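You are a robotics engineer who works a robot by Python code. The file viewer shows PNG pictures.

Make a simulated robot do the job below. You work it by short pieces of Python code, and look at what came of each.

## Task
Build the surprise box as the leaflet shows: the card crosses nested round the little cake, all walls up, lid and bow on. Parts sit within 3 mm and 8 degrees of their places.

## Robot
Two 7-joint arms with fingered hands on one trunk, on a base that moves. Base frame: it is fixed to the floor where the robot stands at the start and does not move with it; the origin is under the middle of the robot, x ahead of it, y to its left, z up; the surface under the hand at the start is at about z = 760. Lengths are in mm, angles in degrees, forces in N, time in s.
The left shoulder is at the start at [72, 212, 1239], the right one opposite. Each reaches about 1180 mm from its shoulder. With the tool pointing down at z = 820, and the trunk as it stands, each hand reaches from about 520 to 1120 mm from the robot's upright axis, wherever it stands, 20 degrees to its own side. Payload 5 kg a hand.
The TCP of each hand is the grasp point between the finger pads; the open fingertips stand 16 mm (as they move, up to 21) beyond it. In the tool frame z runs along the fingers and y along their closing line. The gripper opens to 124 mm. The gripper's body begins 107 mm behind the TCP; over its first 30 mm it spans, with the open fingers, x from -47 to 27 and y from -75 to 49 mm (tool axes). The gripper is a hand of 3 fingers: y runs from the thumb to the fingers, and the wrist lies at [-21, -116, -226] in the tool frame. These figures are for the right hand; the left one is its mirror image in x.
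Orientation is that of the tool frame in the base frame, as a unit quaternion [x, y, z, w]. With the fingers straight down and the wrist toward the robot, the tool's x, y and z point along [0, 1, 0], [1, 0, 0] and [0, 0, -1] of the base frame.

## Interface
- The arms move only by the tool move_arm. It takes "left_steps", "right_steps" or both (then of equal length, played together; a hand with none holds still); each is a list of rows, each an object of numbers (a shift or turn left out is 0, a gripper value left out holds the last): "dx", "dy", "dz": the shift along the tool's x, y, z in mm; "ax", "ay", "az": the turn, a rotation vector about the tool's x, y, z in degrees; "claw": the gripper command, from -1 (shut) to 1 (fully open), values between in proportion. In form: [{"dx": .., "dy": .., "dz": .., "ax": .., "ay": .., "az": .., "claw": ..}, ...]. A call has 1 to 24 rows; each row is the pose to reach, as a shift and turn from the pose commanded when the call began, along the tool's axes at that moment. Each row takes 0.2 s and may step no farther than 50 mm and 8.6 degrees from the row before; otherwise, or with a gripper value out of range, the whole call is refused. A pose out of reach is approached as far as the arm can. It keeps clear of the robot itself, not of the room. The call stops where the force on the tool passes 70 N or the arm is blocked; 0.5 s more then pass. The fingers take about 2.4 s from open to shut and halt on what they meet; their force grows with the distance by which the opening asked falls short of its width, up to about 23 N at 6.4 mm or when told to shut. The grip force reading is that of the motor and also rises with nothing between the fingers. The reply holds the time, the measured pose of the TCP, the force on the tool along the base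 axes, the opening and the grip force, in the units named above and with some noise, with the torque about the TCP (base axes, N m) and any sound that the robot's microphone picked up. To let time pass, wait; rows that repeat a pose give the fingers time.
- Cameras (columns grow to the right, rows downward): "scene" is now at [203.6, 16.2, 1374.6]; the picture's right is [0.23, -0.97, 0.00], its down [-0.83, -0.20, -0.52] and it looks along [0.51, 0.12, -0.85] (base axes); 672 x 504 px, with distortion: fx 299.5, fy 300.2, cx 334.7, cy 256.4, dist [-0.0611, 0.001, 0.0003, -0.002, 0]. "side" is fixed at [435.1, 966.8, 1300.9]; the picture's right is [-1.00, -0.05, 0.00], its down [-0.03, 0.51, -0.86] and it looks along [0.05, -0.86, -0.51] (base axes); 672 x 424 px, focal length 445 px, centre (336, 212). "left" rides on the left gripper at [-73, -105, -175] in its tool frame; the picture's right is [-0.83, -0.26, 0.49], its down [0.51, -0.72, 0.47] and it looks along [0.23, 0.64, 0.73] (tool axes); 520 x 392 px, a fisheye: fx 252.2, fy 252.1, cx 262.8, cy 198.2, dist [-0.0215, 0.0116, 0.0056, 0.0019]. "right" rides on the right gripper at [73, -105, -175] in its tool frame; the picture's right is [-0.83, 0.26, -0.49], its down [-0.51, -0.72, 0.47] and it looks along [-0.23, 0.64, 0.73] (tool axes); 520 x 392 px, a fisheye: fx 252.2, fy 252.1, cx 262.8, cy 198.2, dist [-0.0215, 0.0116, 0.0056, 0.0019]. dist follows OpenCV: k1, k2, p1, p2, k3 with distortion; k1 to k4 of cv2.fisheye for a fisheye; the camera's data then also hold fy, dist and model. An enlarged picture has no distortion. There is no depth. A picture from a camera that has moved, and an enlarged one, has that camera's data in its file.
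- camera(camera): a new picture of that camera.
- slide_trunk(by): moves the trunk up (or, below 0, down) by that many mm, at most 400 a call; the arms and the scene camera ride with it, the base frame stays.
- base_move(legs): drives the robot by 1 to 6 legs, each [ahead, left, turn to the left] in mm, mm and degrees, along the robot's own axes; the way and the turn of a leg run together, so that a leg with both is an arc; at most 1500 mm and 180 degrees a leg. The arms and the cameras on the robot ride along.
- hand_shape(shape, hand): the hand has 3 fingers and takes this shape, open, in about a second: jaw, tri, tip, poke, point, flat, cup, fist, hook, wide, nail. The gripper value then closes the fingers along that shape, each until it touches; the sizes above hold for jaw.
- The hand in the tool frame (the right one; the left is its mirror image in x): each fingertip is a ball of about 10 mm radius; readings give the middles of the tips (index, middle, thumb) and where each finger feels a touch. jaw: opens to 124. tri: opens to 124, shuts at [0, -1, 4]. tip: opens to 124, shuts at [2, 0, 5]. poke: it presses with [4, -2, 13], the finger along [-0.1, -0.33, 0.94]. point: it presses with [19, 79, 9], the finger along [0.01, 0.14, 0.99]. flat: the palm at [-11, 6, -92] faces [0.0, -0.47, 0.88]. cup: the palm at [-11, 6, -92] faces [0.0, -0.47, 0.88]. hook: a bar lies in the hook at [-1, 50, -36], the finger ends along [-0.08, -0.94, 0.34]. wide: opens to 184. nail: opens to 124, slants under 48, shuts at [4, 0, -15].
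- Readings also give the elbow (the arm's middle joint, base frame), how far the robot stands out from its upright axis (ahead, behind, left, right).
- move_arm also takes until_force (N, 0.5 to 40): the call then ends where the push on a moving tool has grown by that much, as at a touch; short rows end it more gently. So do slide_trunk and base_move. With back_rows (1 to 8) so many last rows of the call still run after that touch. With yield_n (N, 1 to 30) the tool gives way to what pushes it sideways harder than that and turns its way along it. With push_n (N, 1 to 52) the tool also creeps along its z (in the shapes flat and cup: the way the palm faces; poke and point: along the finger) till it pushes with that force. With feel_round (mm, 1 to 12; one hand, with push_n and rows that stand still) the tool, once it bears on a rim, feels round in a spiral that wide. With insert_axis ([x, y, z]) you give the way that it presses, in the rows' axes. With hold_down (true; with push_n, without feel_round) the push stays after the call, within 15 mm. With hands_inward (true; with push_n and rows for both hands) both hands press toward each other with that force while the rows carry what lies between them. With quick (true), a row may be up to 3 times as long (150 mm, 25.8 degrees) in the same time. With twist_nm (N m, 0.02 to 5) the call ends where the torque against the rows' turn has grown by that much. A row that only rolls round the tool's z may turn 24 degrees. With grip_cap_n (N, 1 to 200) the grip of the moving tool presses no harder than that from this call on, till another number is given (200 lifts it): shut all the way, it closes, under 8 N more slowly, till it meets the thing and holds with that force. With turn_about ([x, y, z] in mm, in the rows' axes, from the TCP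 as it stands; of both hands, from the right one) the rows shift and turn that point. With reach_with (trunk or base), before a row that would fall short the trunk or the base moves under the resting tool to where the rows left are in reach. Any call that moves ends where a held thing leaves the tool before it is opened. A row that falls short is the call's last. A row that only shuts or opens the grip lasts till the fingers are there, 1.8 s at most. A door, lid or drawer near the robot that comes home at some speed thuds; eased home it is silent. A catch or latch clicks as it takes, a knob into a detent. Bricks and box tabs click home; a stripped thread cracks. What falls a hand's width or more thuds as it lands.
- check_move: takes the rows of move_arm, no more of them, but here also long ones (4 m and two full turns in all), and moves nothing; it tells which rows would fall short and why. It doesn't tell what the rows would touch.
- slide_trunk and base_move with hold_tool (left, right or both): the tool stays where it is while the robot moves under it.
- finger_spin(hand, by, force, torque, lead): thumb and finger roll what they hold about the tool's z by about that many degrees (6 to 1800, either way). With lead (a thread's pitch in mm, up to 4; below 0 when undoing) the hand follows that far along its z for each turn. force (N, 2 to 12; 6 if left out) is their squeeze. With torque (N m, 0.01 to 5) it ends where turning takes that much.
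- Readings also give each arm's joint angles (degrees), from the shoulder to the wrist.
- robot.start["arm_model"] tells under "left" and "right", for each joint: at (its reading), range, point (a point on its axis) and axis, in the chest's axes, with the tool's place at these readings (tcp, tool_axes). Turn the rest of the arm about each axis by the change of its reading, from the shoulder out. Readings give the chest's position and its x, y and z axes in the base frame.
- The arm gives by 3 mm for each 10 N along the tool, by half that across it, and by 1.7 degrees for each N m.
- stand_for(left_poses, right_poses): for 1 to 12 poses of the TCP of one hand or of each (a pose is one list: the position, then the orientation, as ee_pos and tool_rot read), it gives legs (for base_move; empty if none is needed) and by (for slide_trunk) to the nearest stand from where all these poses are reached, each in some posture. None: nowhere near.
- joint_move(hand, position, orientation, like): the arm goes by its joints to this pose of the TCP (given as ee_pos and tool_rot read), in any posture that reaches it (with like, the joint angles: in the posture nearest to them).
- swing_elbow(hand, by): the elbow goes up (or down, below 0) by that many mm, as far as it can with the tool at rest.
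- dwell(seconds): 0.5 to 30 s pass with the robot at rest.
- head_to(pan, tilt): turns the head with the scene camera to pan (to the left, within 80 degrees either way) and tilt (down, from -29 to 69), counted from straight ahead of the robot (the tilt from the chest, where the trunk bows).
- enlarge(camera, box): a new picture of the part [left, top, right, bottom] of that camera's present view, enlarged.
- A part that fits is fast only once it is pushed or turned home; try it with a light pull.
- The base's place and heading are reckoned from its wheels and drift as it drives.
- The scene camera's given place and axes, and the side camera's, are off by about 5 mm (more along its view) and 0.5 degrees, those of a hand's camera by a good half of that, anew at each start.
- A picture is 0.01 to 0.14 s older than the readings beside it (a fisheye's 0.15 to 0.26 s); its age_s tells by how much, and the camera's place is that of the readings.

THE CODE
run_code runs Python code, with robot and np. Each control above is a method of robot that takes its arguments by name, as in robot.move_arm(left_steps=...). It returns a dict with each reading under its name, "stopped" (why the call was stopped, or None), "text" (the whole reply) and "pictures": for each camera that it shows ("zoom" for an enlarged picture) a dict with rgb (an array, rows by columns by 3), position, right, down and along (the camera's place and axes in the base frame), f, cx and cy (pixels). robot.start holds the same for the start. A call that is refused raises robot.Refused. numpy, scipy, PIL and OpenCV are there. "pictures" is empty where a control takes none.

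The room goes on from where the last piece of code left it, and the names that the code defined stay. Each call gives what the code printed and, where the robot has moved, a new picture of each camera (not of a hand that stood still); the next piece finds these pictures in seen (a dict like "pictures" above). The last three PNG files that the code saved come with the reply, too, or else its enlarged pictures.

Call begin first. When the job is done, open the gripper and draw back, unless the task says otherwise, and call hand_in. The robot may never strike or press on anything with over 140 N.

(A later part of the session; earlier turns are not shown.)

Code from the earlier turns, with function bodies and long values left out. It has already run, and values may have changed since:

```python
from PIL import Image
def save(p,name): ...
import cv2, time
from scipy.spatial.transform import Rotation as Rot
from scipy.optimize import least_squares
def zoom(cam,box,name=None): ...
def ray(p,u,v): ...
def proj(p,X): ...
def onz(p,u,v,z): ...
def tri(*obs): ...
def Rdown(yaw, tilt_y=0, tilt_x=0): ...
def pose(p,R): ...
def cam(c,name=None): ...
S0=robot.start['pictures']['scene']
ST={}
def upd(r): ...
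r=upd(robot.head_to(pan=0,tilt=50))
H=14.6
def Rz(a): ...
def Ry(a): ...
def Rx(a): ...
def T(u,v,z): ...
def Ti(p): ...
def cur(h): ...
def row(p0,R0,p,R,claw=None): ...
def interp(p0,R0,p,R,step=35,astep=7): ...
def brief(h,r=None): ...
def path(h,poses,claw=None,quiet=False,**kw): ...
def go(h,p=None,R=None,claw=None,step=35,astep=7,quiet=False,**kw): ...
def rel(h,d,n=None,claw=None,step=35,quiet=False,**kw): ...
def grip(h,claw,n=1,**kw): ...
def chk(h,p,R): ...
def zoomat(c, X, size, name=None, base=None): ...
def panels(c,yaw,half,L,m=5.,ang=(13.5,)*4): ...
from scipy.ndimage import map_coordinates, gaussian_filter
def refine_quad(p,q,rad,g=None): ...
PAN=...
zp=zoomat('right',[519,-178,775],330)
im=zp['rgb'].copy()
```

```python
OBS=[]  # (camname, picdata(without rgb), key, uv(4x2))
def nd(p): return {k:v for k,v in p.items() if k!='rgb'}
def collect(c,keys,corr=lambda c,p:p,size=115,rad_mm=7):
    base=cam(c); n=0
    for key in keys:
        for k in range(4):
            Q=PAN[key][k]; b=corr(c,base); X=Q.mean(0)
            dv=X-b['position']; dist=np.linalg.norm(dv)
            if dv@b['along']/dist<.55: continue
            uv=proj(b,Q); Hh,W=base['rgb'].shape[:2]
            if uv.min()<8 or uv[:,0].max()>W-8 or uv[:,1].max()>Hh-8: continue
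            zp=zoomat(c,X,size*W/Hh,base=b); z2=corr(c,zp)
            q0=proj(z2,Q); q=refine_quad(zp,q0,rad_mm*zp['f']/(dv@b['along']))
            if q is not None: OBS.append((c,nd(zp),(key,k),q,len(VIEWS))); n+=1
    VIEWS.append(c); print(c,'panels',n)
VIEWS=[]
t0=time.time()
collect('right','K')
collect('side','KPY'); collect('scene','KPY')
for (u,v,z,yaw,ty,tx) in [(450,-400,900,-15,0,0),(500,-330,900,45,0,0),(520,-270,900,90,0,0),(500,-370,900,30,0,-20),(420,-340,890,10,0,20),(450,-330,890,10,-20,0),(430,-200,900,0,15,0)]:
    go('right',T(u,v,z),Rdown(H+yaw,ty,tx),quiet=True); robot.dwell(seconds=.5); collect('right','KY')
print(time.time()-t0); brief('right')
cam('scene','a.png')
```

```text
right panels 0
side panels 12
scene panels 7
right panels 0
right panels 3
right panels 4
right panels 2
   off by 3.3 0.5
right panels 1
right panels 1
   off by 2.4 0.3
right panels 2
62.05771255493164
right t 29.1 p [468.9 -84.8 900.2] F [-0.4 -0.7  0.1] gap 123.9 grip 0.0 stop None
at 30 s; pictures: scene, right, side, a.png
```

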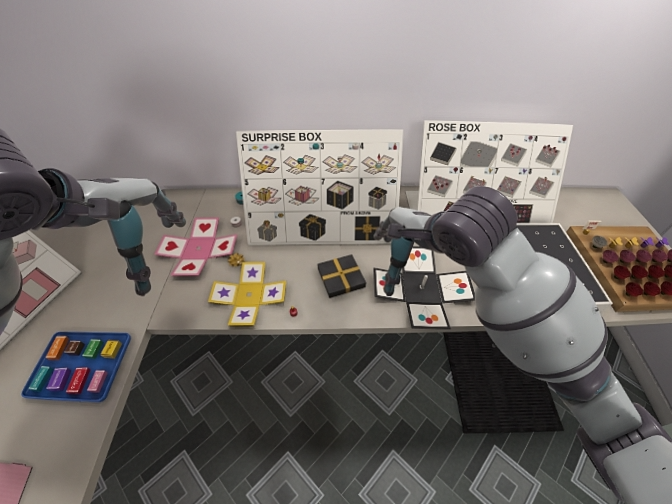

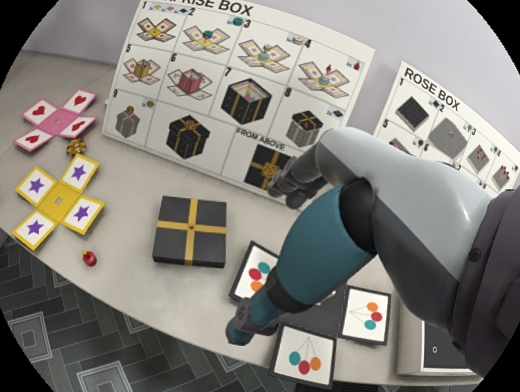

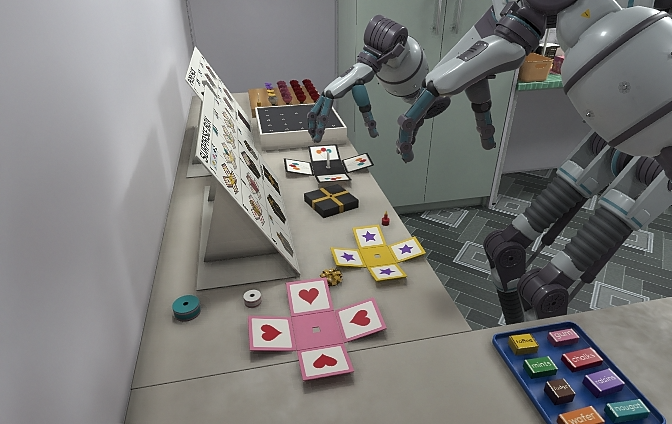

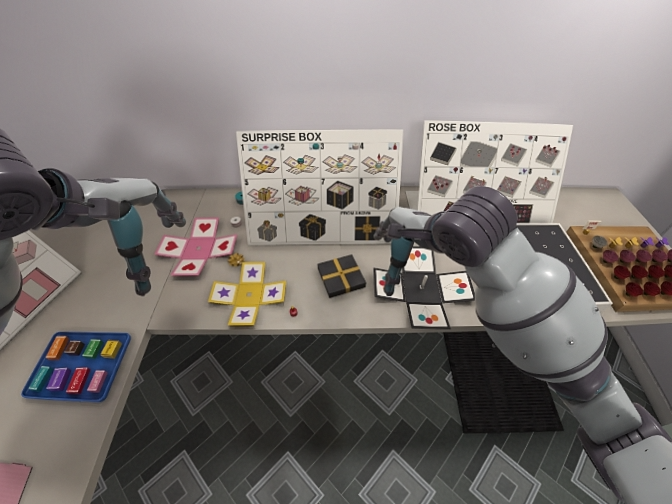

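```python
CAL={c:np.zeros(6) for c in ['right','left','scene','side']}
def corr(c,p,x=None):
    x=CAL[c] if x is None else x
    M=np.array([p['right'],p['down'],p['along']],float).T
    U,_,Vt=np.linalg.svd(M); M=U@Vt
    q=dict(p); q['position']=np.array(p['position'],float)+M@x[:3]; M=M@Rot.from_rotvec(x[3:6],degrees=True).as_matrix()
    q['right'],q['down'],q['along']=M.T; return q
HALF={'K':43.3,'P':37.2,'Y':30.}
CR={'K':np.array([519.5,-177.8,766,11.7,5,74,38,13.5,13.5,13.5,13.5]),'P':np.array([499.2,434.2,762,14.5,5,67,32,13.5,13.5,13.5,13.5]),'Y':np.array([394,229.2,764,14.8,5,57,25,13.5,13.5,13.5,13.5])}
def pan2(key,x):
    out=[]
    for k in range(4):
        Rk=Rz(x[3]+90*k); a=np.radians(x[7+k]); s=np.array([x[4],x[5],x[5],x[4]]); t=np.array([-1,-1,1,1])*x[6]
        out.append(x[:3]+np.stack([HALF[key]+s*np.cos(a),t,s*np.sin(a)],1)@Rk.T)
    return np.array(out)
cams=['right','left','scene','side']; PIX=0.
def BA(obs,verbose=True):
    global PIX
    def unpack(x): return {c:x[6*i:6*i+6] for i,c in enumerate(cams)},{k:x[24+11*i:35+11*i] for i,k in enumerate('KPY')},x[57]
    def res(x,full=False):
        cal,cr,pix=unpack(x); P={k:pan2(k,cr[k]) for k in cr}; o=[]
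        for c,p,(key,k),q,v in obs:
            pc=corr(c,p,cal[c]); Q=P[key][k]; sc=((Q-pc['position'])@pc['along'])[:,None]/p['f']
            o.append(((proj(pc,Q)-(q+pix))*sc).ravel())
        if full: return o
        pri=[cal[c]/np.array([s]*3+[a]*3)*.3 for c,s,a in zip(cams,[3,3,5,15],[.3,.3,.5,1])]
        return np.concatenate(o+pri+[[(pix-.25)*.3]]+[(cr[k][7:]-cr[k][7:].mean())*.5 for k in cr])
    x0=np.concatenate([CAL[c] for c in cams]+[CR[k] for k in 'KPY']+[[PIX]])
    s=least_squares(res,x0,loss='soft_l1',f_scale=.4,x_scale='jac',max_nfev=60)
    cal,cr,PIX=unpack(s.x); CAL.update(cal); CR.update(cr)
    for k in CR: PAN[k]=pan2(k,CR[k])
    e=[float(np.sqrt((r**2).mean())) for r in res(s.x,True)]
    if verbose:
        for c in cams: print(c,CAL[c])
        for k in CR: print(k,CR[k])
        print('pix',PIX)
        for v in sorted(set(o[4] for o in obs)): print(v,VIEWS[v],[(o[2][0]+str(o[2][1]),round(ee,2)) for o,ee in zip(obs,e) if o[4]==v])
    return e
e=BA(OBS)
```

```text
right [-2.59  2.32  1.23  0.51 -0.08  0.38]
left [-0. -0. -0. -0.  0.  0.]
scene [ 1.59  4.03  6.04  0.19 -0.24  0.33]
side [-6.63 -8.4  22.47 -0.28  0.37  0.49]
K [ 514.69 -180.89  767.92   11.46    5.31   73.39   37.61   13.67   13.86   13.85   13.9 ]
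P [499.05 425.39 765.6   14.39   5.49  64.88  30.71  14.12  13.84  13.77  14.02]
Y [393.62 223.96 766.4   14.72   5.61  55.45  23.97  14.13  14.04  13.31  12.76]
pix 1.0171017600584467
1 side [('K0', 0.54), ('K1', 0.24), ('K2', 0.52), ('K3', 0.33), ('P0', 0.14), ('P1', 1.59), ('P2', 0.16), ('P3', 2.37), ('Y0', 0.22), ('Y1', 0.25), ('Y2', 0.25), ('Y3', 0.38)]
2 scene [('K0', 1.7), ('K1', 1.2), ('K3', 1.37), ('P0', 0.14), ('P1', 0.14), ('P2', 0.23), ('P3', 0.1)]
4 right [('Y1', 0.78), ('Y2', 0.79), ('Y3', 1.33)]
5 right [('Y0', 0.34), ('Y1', 0.74), ('Y2', 0.99), ('Y3', 0.36)]
6 right [('Y0', 0.6), ('Y3', 0.6)]
7 right [('Y3', 1.85)]
8 right [('K0', 1.59)]
9 right [('K3', 1.42), ('Y3', 1.71)]
at 30 s; pictures: none, as the robot has not moved
```

```python
def dbg(c,key,k,rad_mm=7,size=115):
    b=corr(c,cam(c)); Q=PAN[key][k]; X=Q.mean(0); Hh,W=b['rgb'].shape[:2]
    zp=zoomat(c,X,size*W/Hh,base=b); z2=corr(c,zp); q0=proj(z2,Q); q=refine_quad(zp,q0,rad_mm*zp['f']/((X-b['position'])@b['along']))
    im=zp['rgb'].copy(); cv2.polylines(im,[q0.round().astype(np.int32)],True,(255,0,0),1)
    if q is not None: cv2.polylines(im,[q.round().astype(np.int32)],True,(0,255,0),1)
    print(nd(zp)); return im
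Image.fromarray(dbg('side','P',1)).save('a.png')
Image.fromarray(dbg('right','Y',3)).save('b.png')
Image.fromarray(dbg('right','K',2)).save('c.png')
```

```text
{'position': array([ 435.1,  966.8, 1300.9]), 'right': array([-1.  , -0.05,  0.  ]), 'down': array([-0.03,  0.51, -0.86]), 'along': array([ 0.05, -0.86, -0.51]), 'f': 2518.0, 'cx': 401.0, 'cy': -627.5, 'age_s': 0.051}
{'position': array([ 360.9,  -86.9, 1086.2]), 'right': array([ 0.48, -0.83,  0.26]), 'down': array([-0.61, -0.54, -0.59]), 'along': array([ 0.63,  0.13, -0.77]), 'f': 713.4, 'cx': 941.6, 'cy': 198.0, 'age_s': 0.168}
{'position': array([ 360.9,  -86.9, 1086.2]), 'right': array([ 0.48, -0.83,  0.26]), 'down': array([-0.61, -0.54, -0.59]), 'along': array([ 0.63,  0.13, -0.77]), 'f': 839.9, 'cx': 66.9, 'cy': -373.2, 'age_s': 0.168}
at 30 s; pictures: a.png, b.png, c.png
```

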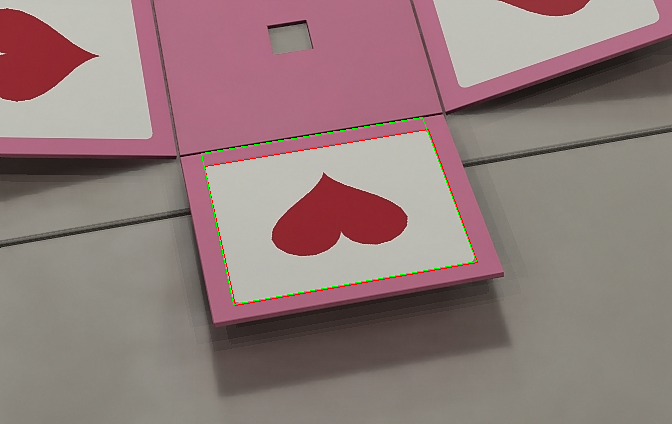

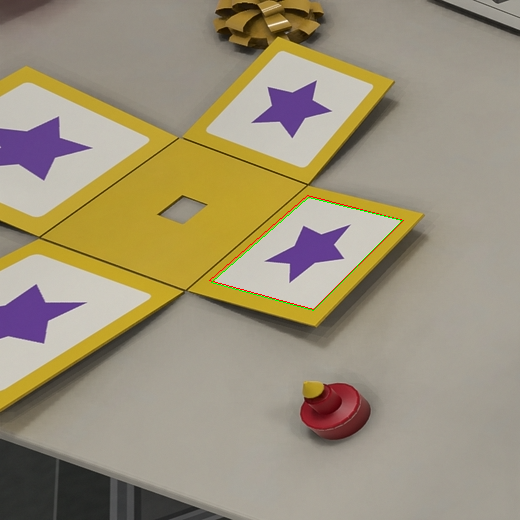

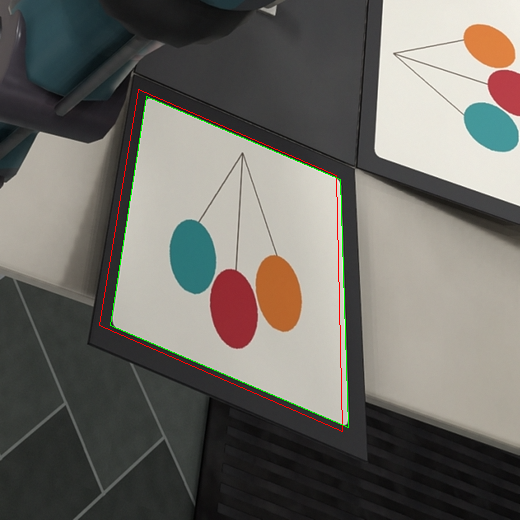

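```python
import inspect
def refine_quad(p,q,rad,g=None):
    if g is None: g=gaussian_filter(p['rgb'][:,:,1:].min(2).astype(float),0.7)
    q=np.array(q,float); Hh,W=g.shape
    m=np.zeros(g.shape,np.uint8); cv2.fillPoly(m,[q.round().astype(np.int32)],1)
    if m.sum()<50: return None
    white=np.percentile(g[m>0],75)
    for it,rr in enumerate([rad,max(3,rad/3),3]):
        c=q.mean(0); lines=[]; worst=1
        for i in range(4):
            a,b=q[i],q[(i+1)%4]; d=(b-a)/np.linalg.norm(b-a); n=np.array([d[1],-d[0]])
            if n@(a-c)<0: n=-n
            s=np.arange(-rr,rr+.01,.25); pts=[]
            for t in np.linspace(.14,.86,30):
                P=a+(b-a)*t+s[:,None]*n
                if P.min()<1 or P[:,0].max()>W-2 or P[:,1].max()>Hh-2: continue
                v=map_coordinates(g,[P[:,1],P[:,0]],order=1); dv=-(v[4:]-v[:-4])
                ins=np.array([v[max(0,j-8):j+1].max() for j in range(len(dv))])
                j=(dv*(ins>white*.85)).argmax()
                if dv[j]<6 or j<2 or j>len(dv)-3: continue
                lo,hi=max(0,j-6),min(len(dv),j+7); w=np.clip(dv[lo:hi]-dv[j]*.4,0,None)
                pts.append(a+(b-a)*t+n*((s[2:-2][lo:hi]*w).sum()/w.sum()))
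            if len(pts)<12: return None
            pts=np.array(pts); best=None
            for _ in range(40):
                i1,i2=np.random.choice(len(pts),2,replace=False); dd=pts[i1]-pts[i2]; dd/=np.linalg.norm(dd)
                if abs(dd@d)<.97: continue
                inl=np.abs((pts-pts[i1])@np.array([dd[1],-dd[0]]))<.6
                if best is None or inl.sum()>best.sum(): best=inl
            if best is None: return None
            worst=min(worst,best.sum()/30); P=pts[best]; m=P.mean(0); nn=np.linalg.svd(P-m)[2][1]; lines.append((nn,nn@m))
        q=np.array([np.linalg.solve(np.array([lines[i-1][0],lines[i][0]]),np.array([lines[i-1][1],lines[i][1]])) for i in range(4)])
    return q if worst>=.55 else None
OBS=[o for o in OBS if o[0]=='right']
collect('side','KPY',corr); collect('right','KYP',corr)
for (u,v,z,yaw,ty,tx) in [(440,-400,890,0,0,0),(520,-360,890,50,0,0),(530,-290,900,100,0,0),(480,-390,890,10,0,-20),(400,-390,890,0,0,15),(450,-390,900,0,-20,0),(400,-420,920,-20,0,0)]:
    go('right',T(u,v,z),Rdown(H+yaw,ty,tx),quiet=True); robot.dwell(seconds=.5); collect('right','K',corr)
go('right',T(420,-480,980),Rdown(H),quiet=True)
collect('scene','KPY',corr)
e=BA(OBS)
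```

```text
side panels 12
right panels 9
   off by 2.1 0.4
right panels 0
   off by 2.4 0.4
right panels 2
right panels 0
right panels 0
right panels 1
   off by 3.1 0.3
right panels 1
right panels 1
scene panels 11
right [-1.77  0.97  1.72  0.21 -0.29 -0.02]
left [-0. -0.  0.  0.  0.  0.]
scene [ 2.87  3.7  -2.08  0.01 -0.39 -0.01]
side [ 2.75 -5.27 13.06 -0.38 -0.19  0.15]
K [ 519.03 -186.22  760.22   12.19    7.     74.82   38.09   14.05   14.14   13.99   13.77]
P [495.7  430.92 761.37  14.92   6.11  66.11  31.1   14.01  14.12  14.04  13.92]
Y [391.61 225.47 761.32  15.18   6.22  56.19  24.13  13.9   13.84  13.74  13.79]
pix 0.6442482867169713
4 right [('Y1', 1.1), ('Y2', 0.84), ('Y3', 1.08)]
5 right [('Y0', 0.14), ('Y1', 0.29), ('Y2', 0.53), ('Y3', 0.24)]
6 right [('Y0', 0.45), ('Y3', 0.6)]
7 right [('Y3', 3.69)]
8 right [('K0', 2.24)]
9 right [('K3', 2.94), ('Y3', 2.18)]
10 side [('K0', 0.07), ('K1', 0.11), ('K2', 0.08), ('K3', 0.09), ('P0', 0.08), ('P1', 0.05), ('P2', 0.08), ('P3', 0.08), ('Y0', 0.09), ('Y1', 0.13), ('Y2', 0.12), ('Y3', 0.06)]
11 right [('K3', 0.14), ('Y0', 0.18), ('Y1', 0.16), ('Y2', 0.23), ('Y3', 0.28), ('P0', 0.08), ('P1', 0.2), ('P2', 0.11), ('P3', 0.06)]
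13 right [('K0', 0.27), ('K1', 0.34)]
16 right [('K0', 0.51)]
17 right [('K3', 0.64)]
18 right [('K0', 0.38)]
19 scene [('K0', 0.11), ('K1', 0.07), ('K3', 0.08), ('P0', 0.06), ('P1', 0.09), ('P2', 0.07), ('P3', 0.05), ('Y0', 0.09), ('Y1', 0.1), ('Y2', 0.14), ('Y3', 0.16)]
at 48 s; pictures: scene, right, side, 228_zoom.png, 229_zoom.png, 230_zoom.png
```

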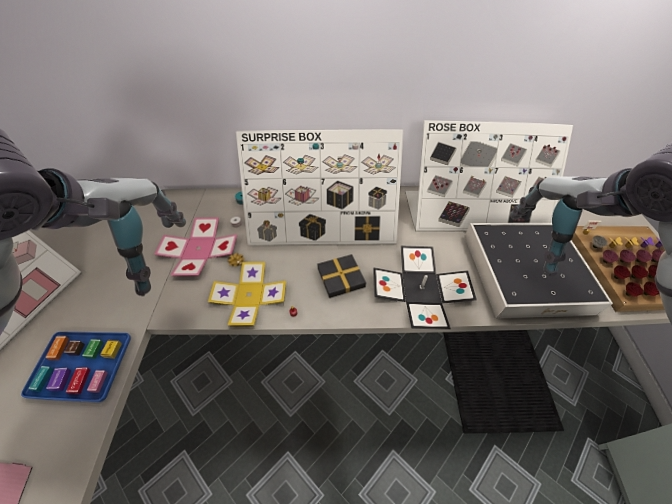

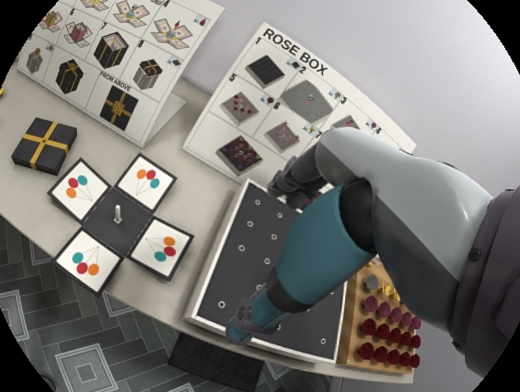

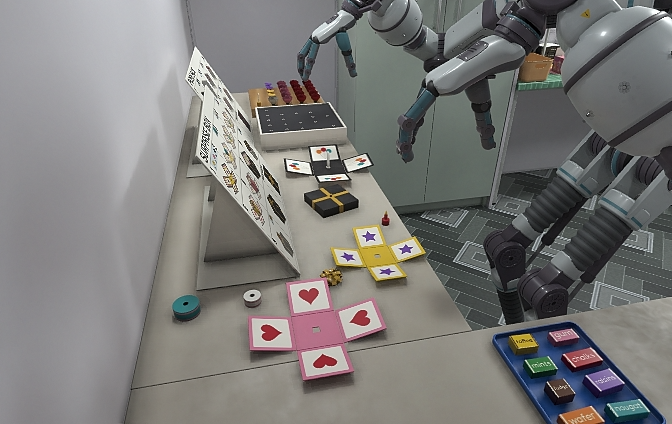

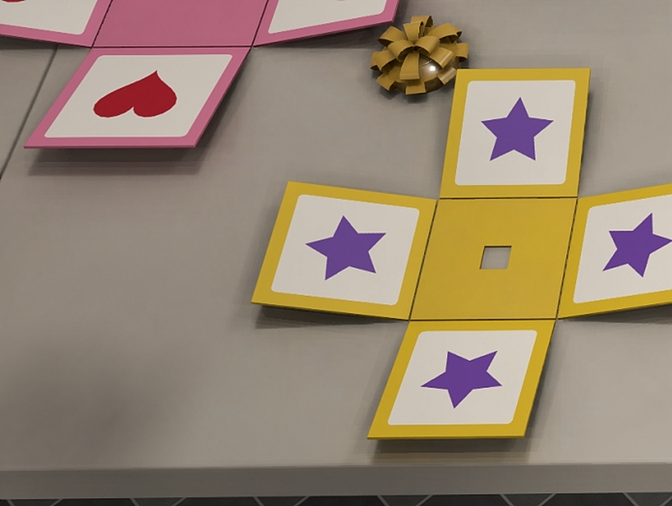

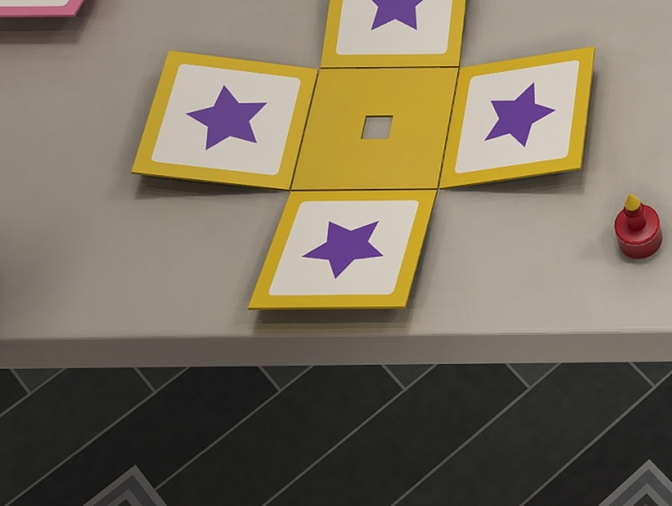

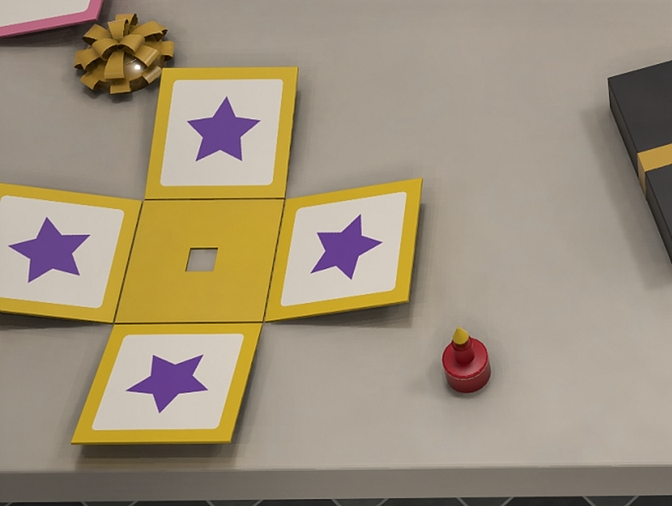

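```python
OBS=[o for o in OBS if o[4]>=10]; e=BA(OBS,False)
collect('right','K',corr)
for (u,v,z,yaw,ty,tx) in [(440,-400,890,0,0,0),(530,-330,900,70,0,0),(480,-390,890,10,0,-20),(400,-390,890,0,0,15),(450,-390,900,0,-20,0),(400,-420,920,-20,0,0)]:
    go('right',T(u,v,z),Rdown(H+yaw,ty,tx),quiet=True); robot.dwell(seconds=.8); collect('right','K',corr)
go('right',T(420,-480,980),Rdown(H),quiet=True)
collect('left','KPY',corr)
for (u,v,z,yaw,ty,tx) in [(480,300,920,0,0,0),(540,400,890,0,0,0),(520,200,900,-50,0,0),(480,220,890,0,0,-20),(400,220,890,0,0,15),(450,220,900,0,20,0),(400,250,920,25,0,0),(480,120,900,-90,0,0)]:
    go('left',T(u,v,z),Rdown(H+yaw,ty,tx),quiet=True); robot.dwell(seconds=.8); collect('left','PY',corr)
e=BA(OBS); cam('left','a.png')
```

```text
right panels 3
   off by 2.0 0.3
right panels 4
right panels 4
   off by 2.3 0.6
right panels 2
right panels 4
right panels 2
right panels 4
   off by 2.3 0.6
left panels 1
left panels 6
   off by 2.5 0.2
left panels 2
   off by 3.3 0.4
left panels 4
   off by 3.6 0.4
left panels 5
left panels 4
left panels 1
   off by 2.4 0.4
left panels 7
left panels 1
right [-1.72 -0.04  0.47  0.21 -0.04 -0.06]
left [-4.72 -1.34 -1.09  0.42  0.71  0.01]
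scene [ 2.46  3.84 -5.93  0.09 -0.34 -0.04]
side [-3.45  2.1   3.5  -0.05  0.07  0.17]
K [ 519.71 -187.11  761.05   12.15    7.38   75.48   38.23   13.99   13.82   13.94   14.12]
P [498.69 435.59 758.51  14.84   6.68  67.28  31.4   14.15  13.91  13.9   14.16]
Y [393.08 227.65 759.02  15.14   6.77  57.16  24.36  13.89  13.69  14.12  14.19]
pix 0.1823316520861211
10 side [('K0', 0.32), ('K1', 0.36), ('K2', 0.19), ('K3', 0.24), ('P0', 0.15), ('P1', 0.25), ('P2', 0.26), ('P3', 0.12), ('Y0', 0.17), ('Y1', 0.09), ('Y2', 0.17), ('Y3', 0.25)]
11 right [('K3', 0.28), ('Y0', 0.08), ('Y1', 0.1), ('Y2', 0.17), ('Y3', 0.07), ('P0', 0.1), ('P1', 0.11), ('P2', 0.11), ('P3', 0.11)]
13 right [('K0', 0.93), ('K1', 0.87)]
16 right [('K0', 0.73)]
17 right [('K3', 0.89)]
18 right [('K0', 0.46)]
19 scene [('K0', 0.05), ('K1', 0.19), ('K3', 0.06), ('P0', 0.1), ('P1', 0.09), ('P2', 0.08), ('P3', 0.04), ('Y0', 0.17), ('Y1', 0.08), ('Y2', 0.11), ('Y3', 0.09)]
20 right [('K0', 1.05), ('K1', 1.65), ('K3', 0.71)]
21 right [('K0', 0.14), ('K1', 0.36), ('K2', 0.4), ('K3', 0.21)]
22 right [('K0', 0.22), ('K1', 0.29), ('K2', 0.22), ('K3', 0.12)]
23 right [('K0', 0.77), ('K1', 0.7)]
24 right [('K0', 0.6), ('K1', 0.38), ('K2', 0.59), ('K3', 0.66)]
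25 right [('K2', 0.26), ('K3', 0.17)]
26 right [('K0', 0.14), ('K1', 0.24), ('K2', 0.09), ('K3', 0.09)]
27 left [('Y2', 1.25)]
28 left [('P2', 0.34), ('P3', 0.46), ('Y0', 0.31), ('Y1', 0.25), ('Y2', 0.17), ('Y3', 0.14)]
29 left [('P1', 0.81), ('P2', 0.65)]
30 left [('Y0', 0.29), ('Y1', 0.18), ('Y2', 0.1), ('Y3', 0.22)]
31 left [('P3', 0.32), ('Y0', 0.15), ('Y1', 0.16), ('Y2', 0.15), ('Y3', 0.24)]
32 left [('Y0', 0.1), ('Y1', 0.08), ('Y2', 0.15), ('Y3', 0.16)]
33 left [('Y2', 2.12)]
34 left [('P0', 0.25), ('P2', 0.27), ('P3', 0.35), ('Y0', 0.36), ('Y1', 0.22), ('Y2', 0.2), ('Y3', 0.47)]
35 left [('Y2', 1.34)]
at 85 s; pictures: scene, left, side, a.png
```

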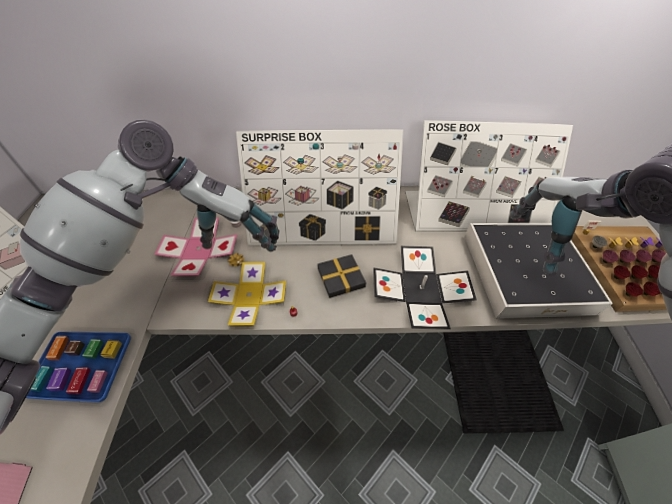

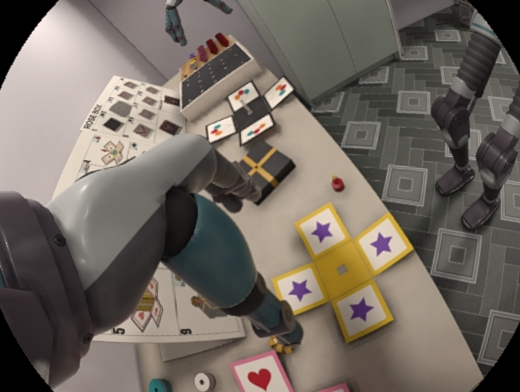

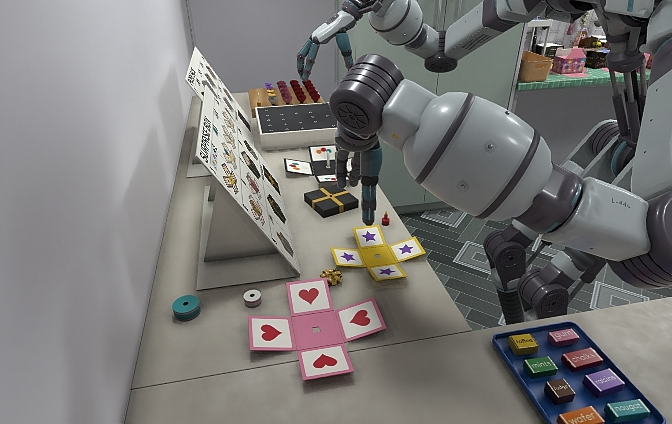

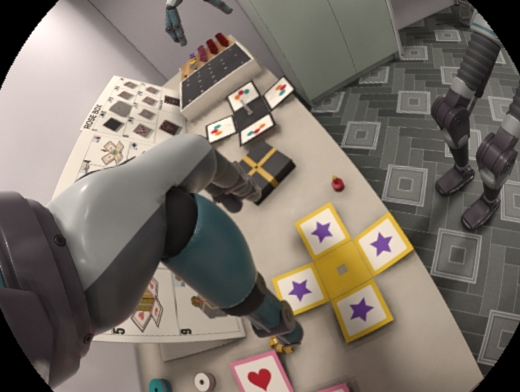

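```python
from scipy.sparse import lil_matrix
HALF.update(K=45.,P=38.,Y=31.)
def BA2(obs):
    global PIX,SL
    vs=sorted(set(o[4] for o in obs if o[0] in('left','right'))); vi={v:i for i,v in enumerate(vs)}
    def unpack(x): return {c:x[6*i:6*i+6] for i,c in enumerate(cams)},{k:x[24+11*i:35+11*i] for i,k in enumerate('KPY')},x[57],x[58:].reshape(-1,6)
    pre=[]
    for c,p,(key,k),q,v in obs:
        M=np.array([p['right'],p['down'],p['along']],float).T; U,_,Vt=np.linalg.svd(M); pre.append(U@Vt)
    def res(x,full=False):
        cal,cr,pix,sl=unpack(x); P={k:pan2(k,cr[k]) for k in cr}; o=[]; cache={}
        for (c,p,(key,k),q,v),M in zip(obs,pre):
            if v not in cache:
                xx=cal[c]+(sl[vi[v]] if v in vi else 0); cache[v]=(xx[:3],Rot.from_rotvec(xx[3:],degrees=True).as_matrix())
            t,dR=cache[v]; C=(P[key][k]-(p['position']+M@t))@(M@dR)
            o.append((C[:,:2]-(q+pix-[p['cx'],p['cy']])/p['f']*C[:,2:]).ravel())
        if full: return o
        pri=[cal[c]/np.array([s]*3+[a]*3)*.2 for c,s,a in zip(cams,[3,3,5,15],[.3,.3,.5,1])]
        return np.concatenate(o+pri+[(sl/np.array([1.2]*3+[.2]*3)*.2).ravel(),[(pix-.5)*1],[cr['K'][2]-cr['P'][2],cr['K'][2]-cr['Y'][2]]]+[(cr[k][7:]-14)*1 for k in cr])
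    x0=np.concatenate([CAL[c] for c in cams]+[CR[k] for k in 'KPY']+[[PIX],np.zeros(6*len(vs))])
    s=least_squares(res,x0,loss='soft_l1',f_scale=.3,x_scale='jac',max_nfev=40)
    cal,cr,PIX,sl=unpack(s.x); CAL.update(cal); CR.update(cr); SL=dict(zip(vs,sl))
    for k in CR: PAN[k]=pan2(k,CR[k])
    e=[float(np.sqrt((r**2).mean())) for r in res(s.x,True)]
    for c in cams: print(c,CAL[c])
    for k in CR: print(k,CR[k],Ti(CR[k][:3]))
    print('pix',PIX)
    for v in sorted(set(o[4] for o in obs)): print(v,VIEWS[v],round(max(ee for o,ee in zip(obs,e) if o[4]==v),2),SL.get(v))
BA2(OBS)
go('left',T(520,370,880),Rdown(H),claw=0.5); r=grip('left',0.5,3); print(ST['left_fingertips'])
```

```text
right [-1.92 -0.17  1.19  0.13 -0.06 -0.07]
left [-2.3  -1.53 -1.87  0.52  0.49  0.12]
scene [ 1.5   3.19 -5.3   0.04 -0.29  0.03]
side [-0.56 -3.12  6.5  -0.3  -0.07  0.21]
K [ 519.83 -186.97  760.67   12.09    5.6    73.68   38.21   13.99   14.     13.98   13.98] [ 455.91 -311.96  760.67]
P [497.77 433.81 760.64  14.81   5.55  65.89  31.27  14.    14.03  13.99  14.02] [591.05 294.33 760.64]
Y [392.54 227.2  760.71  15.09   5.57  55.7   24.24  13.98  13.97  14.04  13.97] [437.13 120.91 760.71]
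pix 0.30181349017347014
10 side 0.06 None
11 right 0.1 [-0.23 -0.04 -0.82  0.04 -0.04  0.08]
13 right 0.02 [ 0.43  0.61 -0.32 -0.07  0.02 -0.04]
16 right 0.02 [-0.11  0.38 -0.13 -0.03 -0.01 -0.06]
17 right 0.03 [ 0.53 -0.04 -0.43  0.02  0.03 -0.08]
18 right 0.02 [-0.04  0.2   0.26 -0.01 -0.   -0.06]
19 scene 0.09 None
20 right 0.05 [-1.37 -0.27  1.53 -0.07  0.21  0.08]
21 right 0.02 [ 0.21 -0.14 -0.55 -0.03 -0.05  0.03]
22 right 0.04 [ 0.36  0.12 -0.26  0.09 -0.04  0.01]
23 right 0.02 [ 0.63  0.13 -0.2   0.06  0.03 -0.12]
24 right 0.06 [-0.56 -0.48  0.9   0.07 -0.04  0.07]
25 right 0.02 [-0.45 -0.21  0.64  0.   -0.05  0.02]
26 right 0.04 [ 0.07 -0.28 -0.05 -0.02 -0.05  0.03]
27 left 0.02 [ 0.45 -0.17  0.19  0.03  0.09 -0.02]
28 left 0.07 [ 0.26  0.06 -0.55  0.09 -0.05  0.07]
29 left 0.02 [ 0.45 -0.67 -0.06  0.07  0.04 -0.01]
30 left 0.02 [-0.83 -0.2  -0.53  0.06 -0.03  0.02]
31 left 0.03 [-1.04  0.07  0.02 -0.01  0.02  0.06]
32 left 0.04 [-0.27  0.32  0.81 -0.02 -0.04  0.03]
33 left 0.02 [ 0.57 -0.19 -0.63 -0.04  0.08 -0.07]
34 left 0.03 [-0.33  0.71  0.75 -0.03  0.    0.03]
35 left 0.02 [ 0.24 -0.16 -0.23 -0.01  0.03 -0.06]
left t 88.1 p [410.6 488.4 879.9] F [0.2 0.2 0.1] gap 93.4 grip 0.0 stop None
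   | left joints allow a turn about the tool's z of: [190.0, -70.0]
left t 88.8 p [409.7 488.9 880.4] F [0.1 0.2 0.3] gap 93.4 grip 0.0 stop None
   | left_mean force: [0.03, 0.08, 0.09]
   | right_mean force: [0.13, -0.19, 0.13]
   | left joints allow a turn about the tool's z of: [190.0, -70.0]
[[-7.4, 56.0, 4.8], [15.1, 55.7, 5.8], [-0.4, -56.8, 4.6]]
at 89 s; pictures: scene, left, side
```

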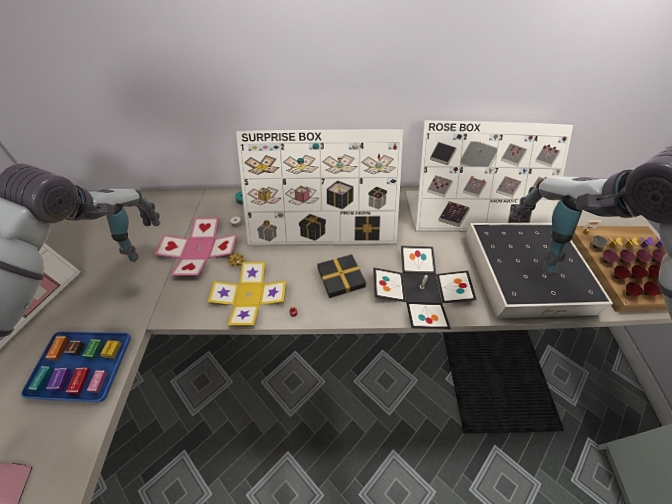

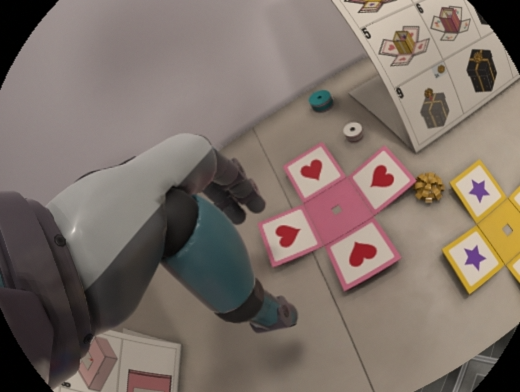

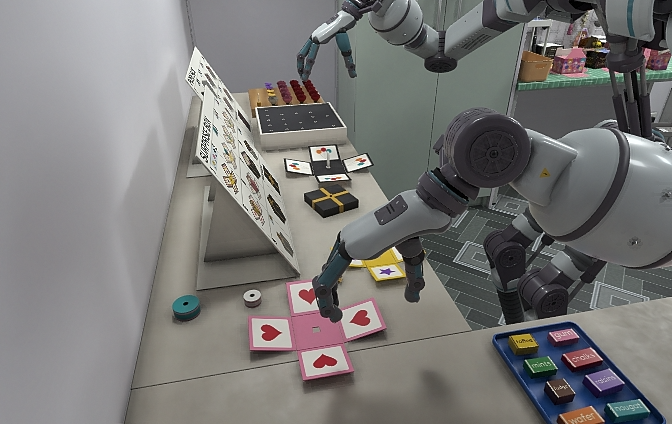

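```python
print(robot.camera(camera='side').keys())
def zc(c,X,size,name=None):
    b=corr(c,cam(c)); return corr(c,zoomat(c,X,size,name,base=b))
p,R=cur('left')
zc('side',p+[0,0,30],260,'a.png')
z1=zc('left',[670,390,770],150,'b.png')
z2=zc('left',p+R@[0,56,0],90,'c.png')
```

```text
dict_keys(['stopped', 'text', 'taken', 'pictures'])
at 89 s; pictures: a.png, b.png, c.png
```

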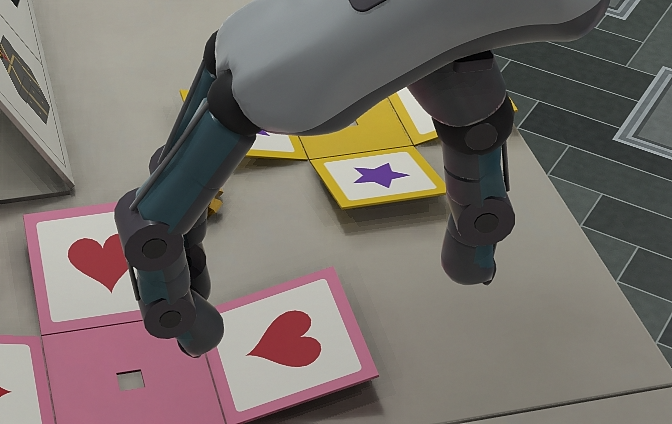

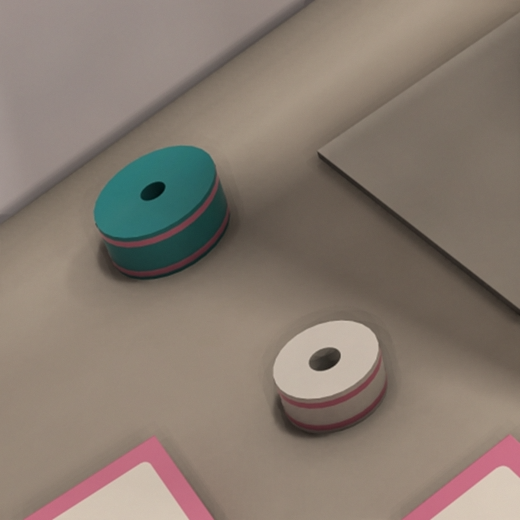

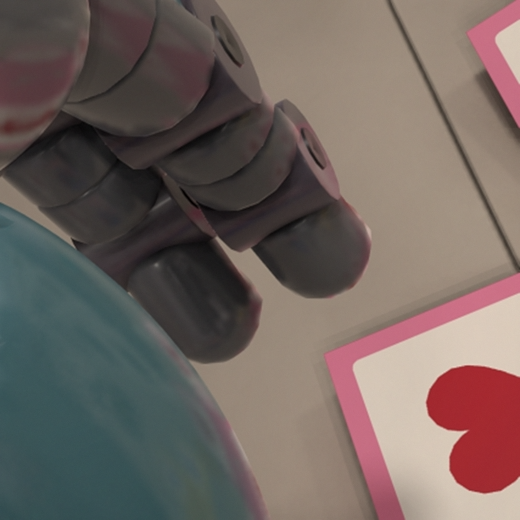

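```python
def path(h,poses,claw=None,quiet=False,settle=None,**kw):
    r=None
    if settle is None: settle=0 if ('until_force' in kw or 'push_n' in kw) else 2
    poses=list(poses)+[poses[-1]]*settle
    p0,R0=cur(h)
    while poses:
        ch,poses=poses[:24],poses[24:]
        r=upd(robot.move_arm(**{h+'_steps':[row(p0,R0,p,R,claw) for p,R in ch]},**kw))
        p0,R0=ch[-1]
        if r['stopped']: break
    if not quiet or r['stopped']: brief(h,r)
    return r
def brief(h,r=None):
    p,R=cur(h)
    print(h,'t',ST['t'],'uvz',Ti(p),'F',Ti(ST[h+'_contact_force']),'gap',ST[h+'_finger_gap'],'grip',ST[h+'_grip_force'],'stop',ST.get('stopped'))
    if r is not None:
        for l in r['text'].split('\n'):
            if l.startswith(h+'_mean') or not (l.startswith(('t:','trunk tr','robot x','stands','chest','head pan','left joints','right joints')) or any(l.startswith(a+'_'+b) for a in('left','right') for b in('ee','tool','cont','mom','finger_g','fingertips','grip','sh','joint','elb','mean'))): print('   |',l)
def crossR(x): return Rz(x[3])@Ry(x[4])@Rx(x[5])
def pan3(key,x):
    # x: pos(3), yaw,pitch,roll, 4 wall angles
    c=CR[key]; out=[]; R=crossR(x)
    for k in range(4):
        a=np.radians(x[6+k]); s=np.array([c[4],c[5],c[5],c[4]]); t=np.array([-1,-1,1,1])*c[6]
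        out.append(x[:3]+np.stack([HALF[key]+s*np.cos(a),t,s*np.sin(a)],1)@(R@Rz(90*k)).T)
    return np.array(out)
XS={k:np.array([*CR[k][:4],0,0,14,14,14,14.]) for k in CR}
def detect(c,key,x,ks=range(4),rad_mm=4,size=115,base=None):
    b=base or corr(c,cam(c)); out=[]; P=pan3(key,x); Hh,W=b['rgb'].shape[:2]
    for k in ks:
        Q=P[k]; X=Q.mean(0); dv=X-b['position']
        if dv@b['along']/np.linalg.norm(dv)<.5: continue
        uv=proj(b,Q)
        if uv.min()<3 or uv[:,0].max()>W-3 or uv[:,1].max()>Hh-3: continue
        z=corr(c,zoomat(c,X,size*W/Hh,base=b)); q=refine_quad(z,proj(z,Q)-PIX,rad_mm*z['f']/(dv@b['along']))
        if q is not None: out.append((c,z,k,q+PIX))
    return out
def fitx(key,dets,x0,sig):
    sig=np.array(sig,float)
    def res(x,full=False):
        P=pan3(key,x); o=[((proj(z,P[k])-q)*((P[k]-z['position'])@z['along'])[:,None]/z['f']).ravel() for c,z,k,q in dets]
        return o if full else np.concatenate(o+[(x-x0)/sig*.1])
    s=least_squares(res,x0,loss='soft_l1',f_scale=.3)
    print(key,'uvz',Ti(s.x[:3]),'ypr',s.x[3:6],'walls',s.x[6:],[(d[0][:2]+str(d[2]),round(float(np.sqrt((r**2).mean())),2)) for d,r in zip(dets,res(s.x,True))])
    return s.x
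RIG=[50,50,50,20,20,20,.02,.02,.02,.02]; FREE=[50,50,50,20,20,20,10,10,10,10]
def wallpt(key,x,k,s,t=0,n=0):
    a=np.radians(x[6+k]); return x[:3]+crossR(x)@Rz(90*k)@np.array([HALF[key]+s*np.cos(a)-n*np.sin(a),t,s*np.sin(a)+n*np.cos(a)])
Rg=Rdown(XS['P'][3],12); print(Rg[:,0])
g=wallpt('P',XS['P'],1,51,0,-.75)-Rg@[0,0,5]
go('left',g+[0,0,45],Rg)
xl=fitx('P',detect('left','P',XS['P']),XS['P'],RIG); print(Ti(XS['P'][:3]))
zc('side',g,260,'a.png');
```

```text
[-0.25  0.95  0.21]
left t 90.3 uvz [591.62 381.7  823.1 ] F [ 0.07 -0.53 -0.4 ] gap 93.4 grip 0.0 stop None
   | left_mean force: [0.42, 0.21, -0.16]
P uvz [590.93 294.3  758.44] ypr [14.84  0.04 -0.08] walls [14. 14. 14. 14.] [('le0', 0.03), ('le2', 0.01), ('le3', 0.02)]
[591.05 294.33 760.64]
at 90 s; pictures: scene, left, side, a.png
```

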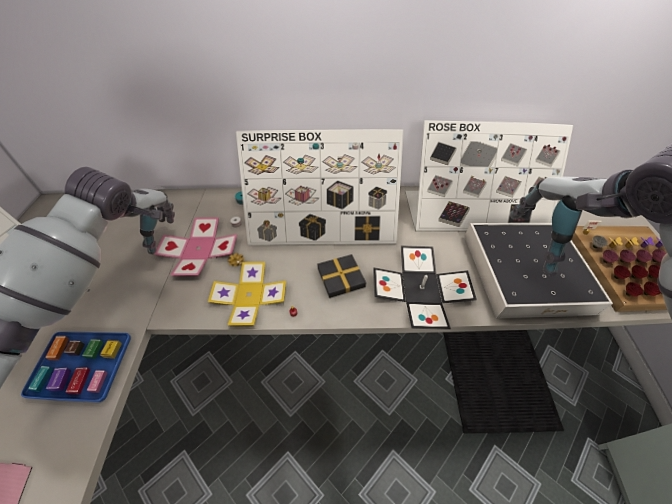

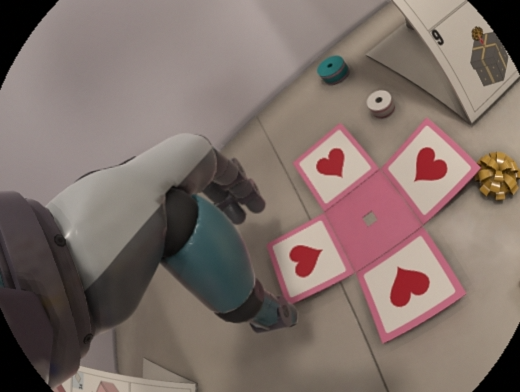

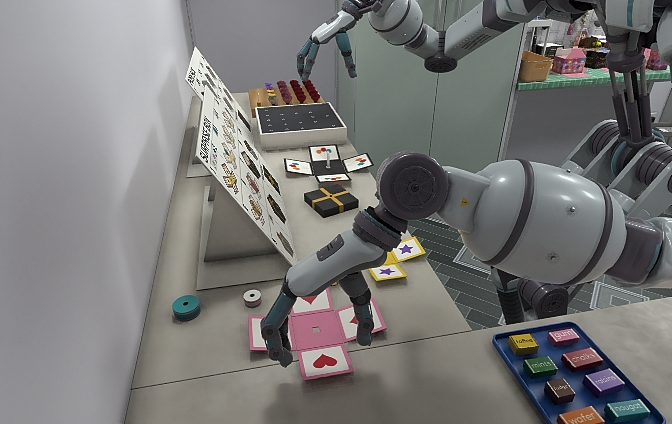

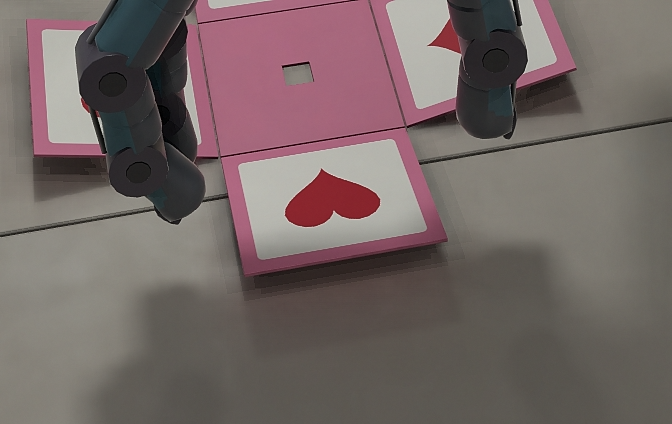

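```python
go('left',g+[0,0,8],Rg)
r=rel('left',[0,0,-14],n=14,until_force=1.5)
r=upd(robot.dwell(seconds=.5)); brief('left',r); print(ST['left_fingertips'],Ti(g))
zc('side',g,160,'a.png'); zc('left',g,150,'b.png');
```

```text
left t 91.1 uvz [590.2  380.21 785.3 ] F [-0.05 -0.19  0.9 ] gap 93.4 grip 0.1 stop None
   | left_mean force: [0.22, 0.25, -0.44]
left t 93.4 uvz [591.05 381.12 777.  ] F [-0.22 -0.46 -0.4 ] gap 93.4 grip 0.2 stop stopped in row 9 (left hand): the force on the tool changed by as much as was asked; the commanded pose now lies on the row's line, as far along as the tool got
   | stopped in row 9 (left hand): the force on the tool changed by as much as was asked; the commanded pose now lies on the row's line, as far along as the tool got
left t 94.0 uvz [591.05 381.12 777.  ] F [-1.11  0.5   0.2 ] gap 93.4 grip 0.0 stop None
   | left_mean force: [0.2, -0.04, 0.27]
[[-7.4, 56.0, 4.8], [15.1, 55.7, 5.8], [-0.4, -56.8, 4.6]] [590.73 380.96 777.14]
at 94 s; pictures: scene, left, side, a.png, b.png
```

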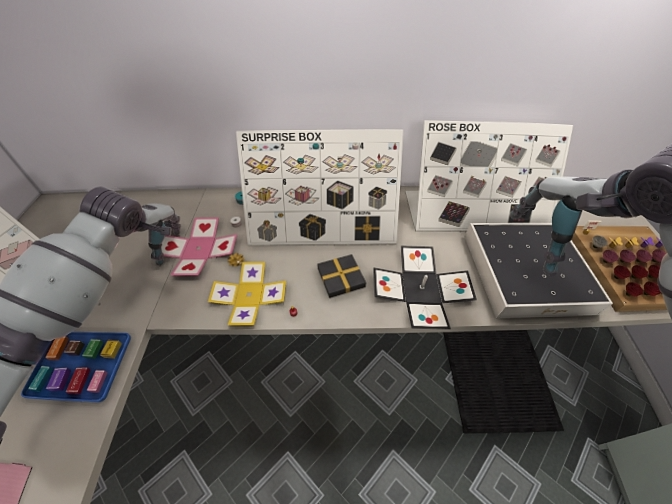

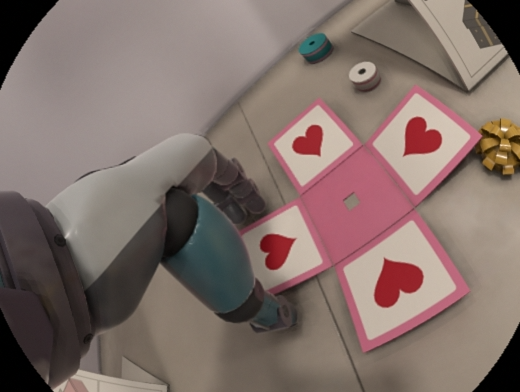

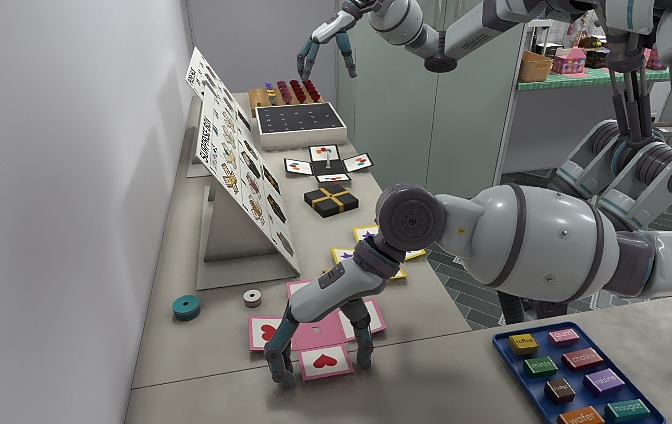

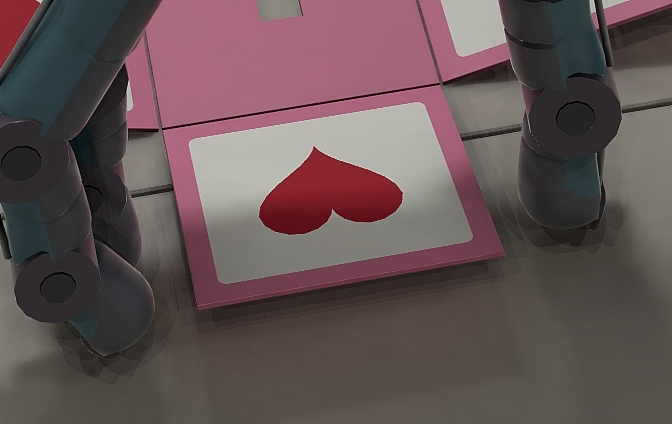

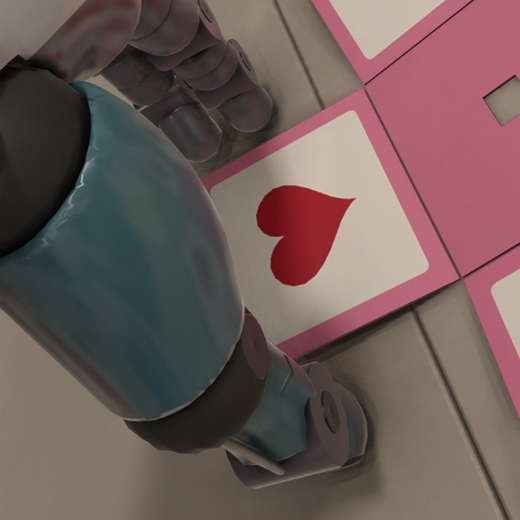

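```python
r=rel('left',[0,0,-5],n=8,until_force=3)
r=upd(robot.dwell(seconds=.5)); brief('left',r); print(ST['left_fingertips'])
xl=fitx('P',detect('left','P',XS['P']),XS['P'],RIG)
```

```text
left t 95.4 uvz [590.55 379.6  777.5 ] F [0.32 0.02 0.7 ] gap 93.4 grip 0.1 stop stopped in row 5 (left hand): the force on the tool changed by as much as was asked; the commanded pose now lies on the row's line, as far along as the tool got
   | stopped in row 5 (left hand): the force on the tool changed by as much as was asked; the commanded pose now lies on the row's line, as far along as the tool got
left t 95.9 uvz [590.46 379.62 777.8 ] F [-0.15 -0.58  0.6 ] gap 93.4 grip 0.1 stop None
   | left_mean force: [-0.23, -0.03, 0.84]
   | left_touch: [[-12.5, 61.8, 14.7], -, -]
[[-7.4, 56.0, 4.8], [15.1, 55.7, 5.8], [-0.4, -56.8, 4.6]]
P uvz [589.14 295.4  760.72] ypr [14.82  0.11  0.01] walls [14. 14. 14. 14.] [('le0', 0.02), ('le2', 0.03), ('le3', 0.03)]
at 96 s; pictures: scene, side, 402_zoom.png, 403_zoom.png, 404_zoom.png
```

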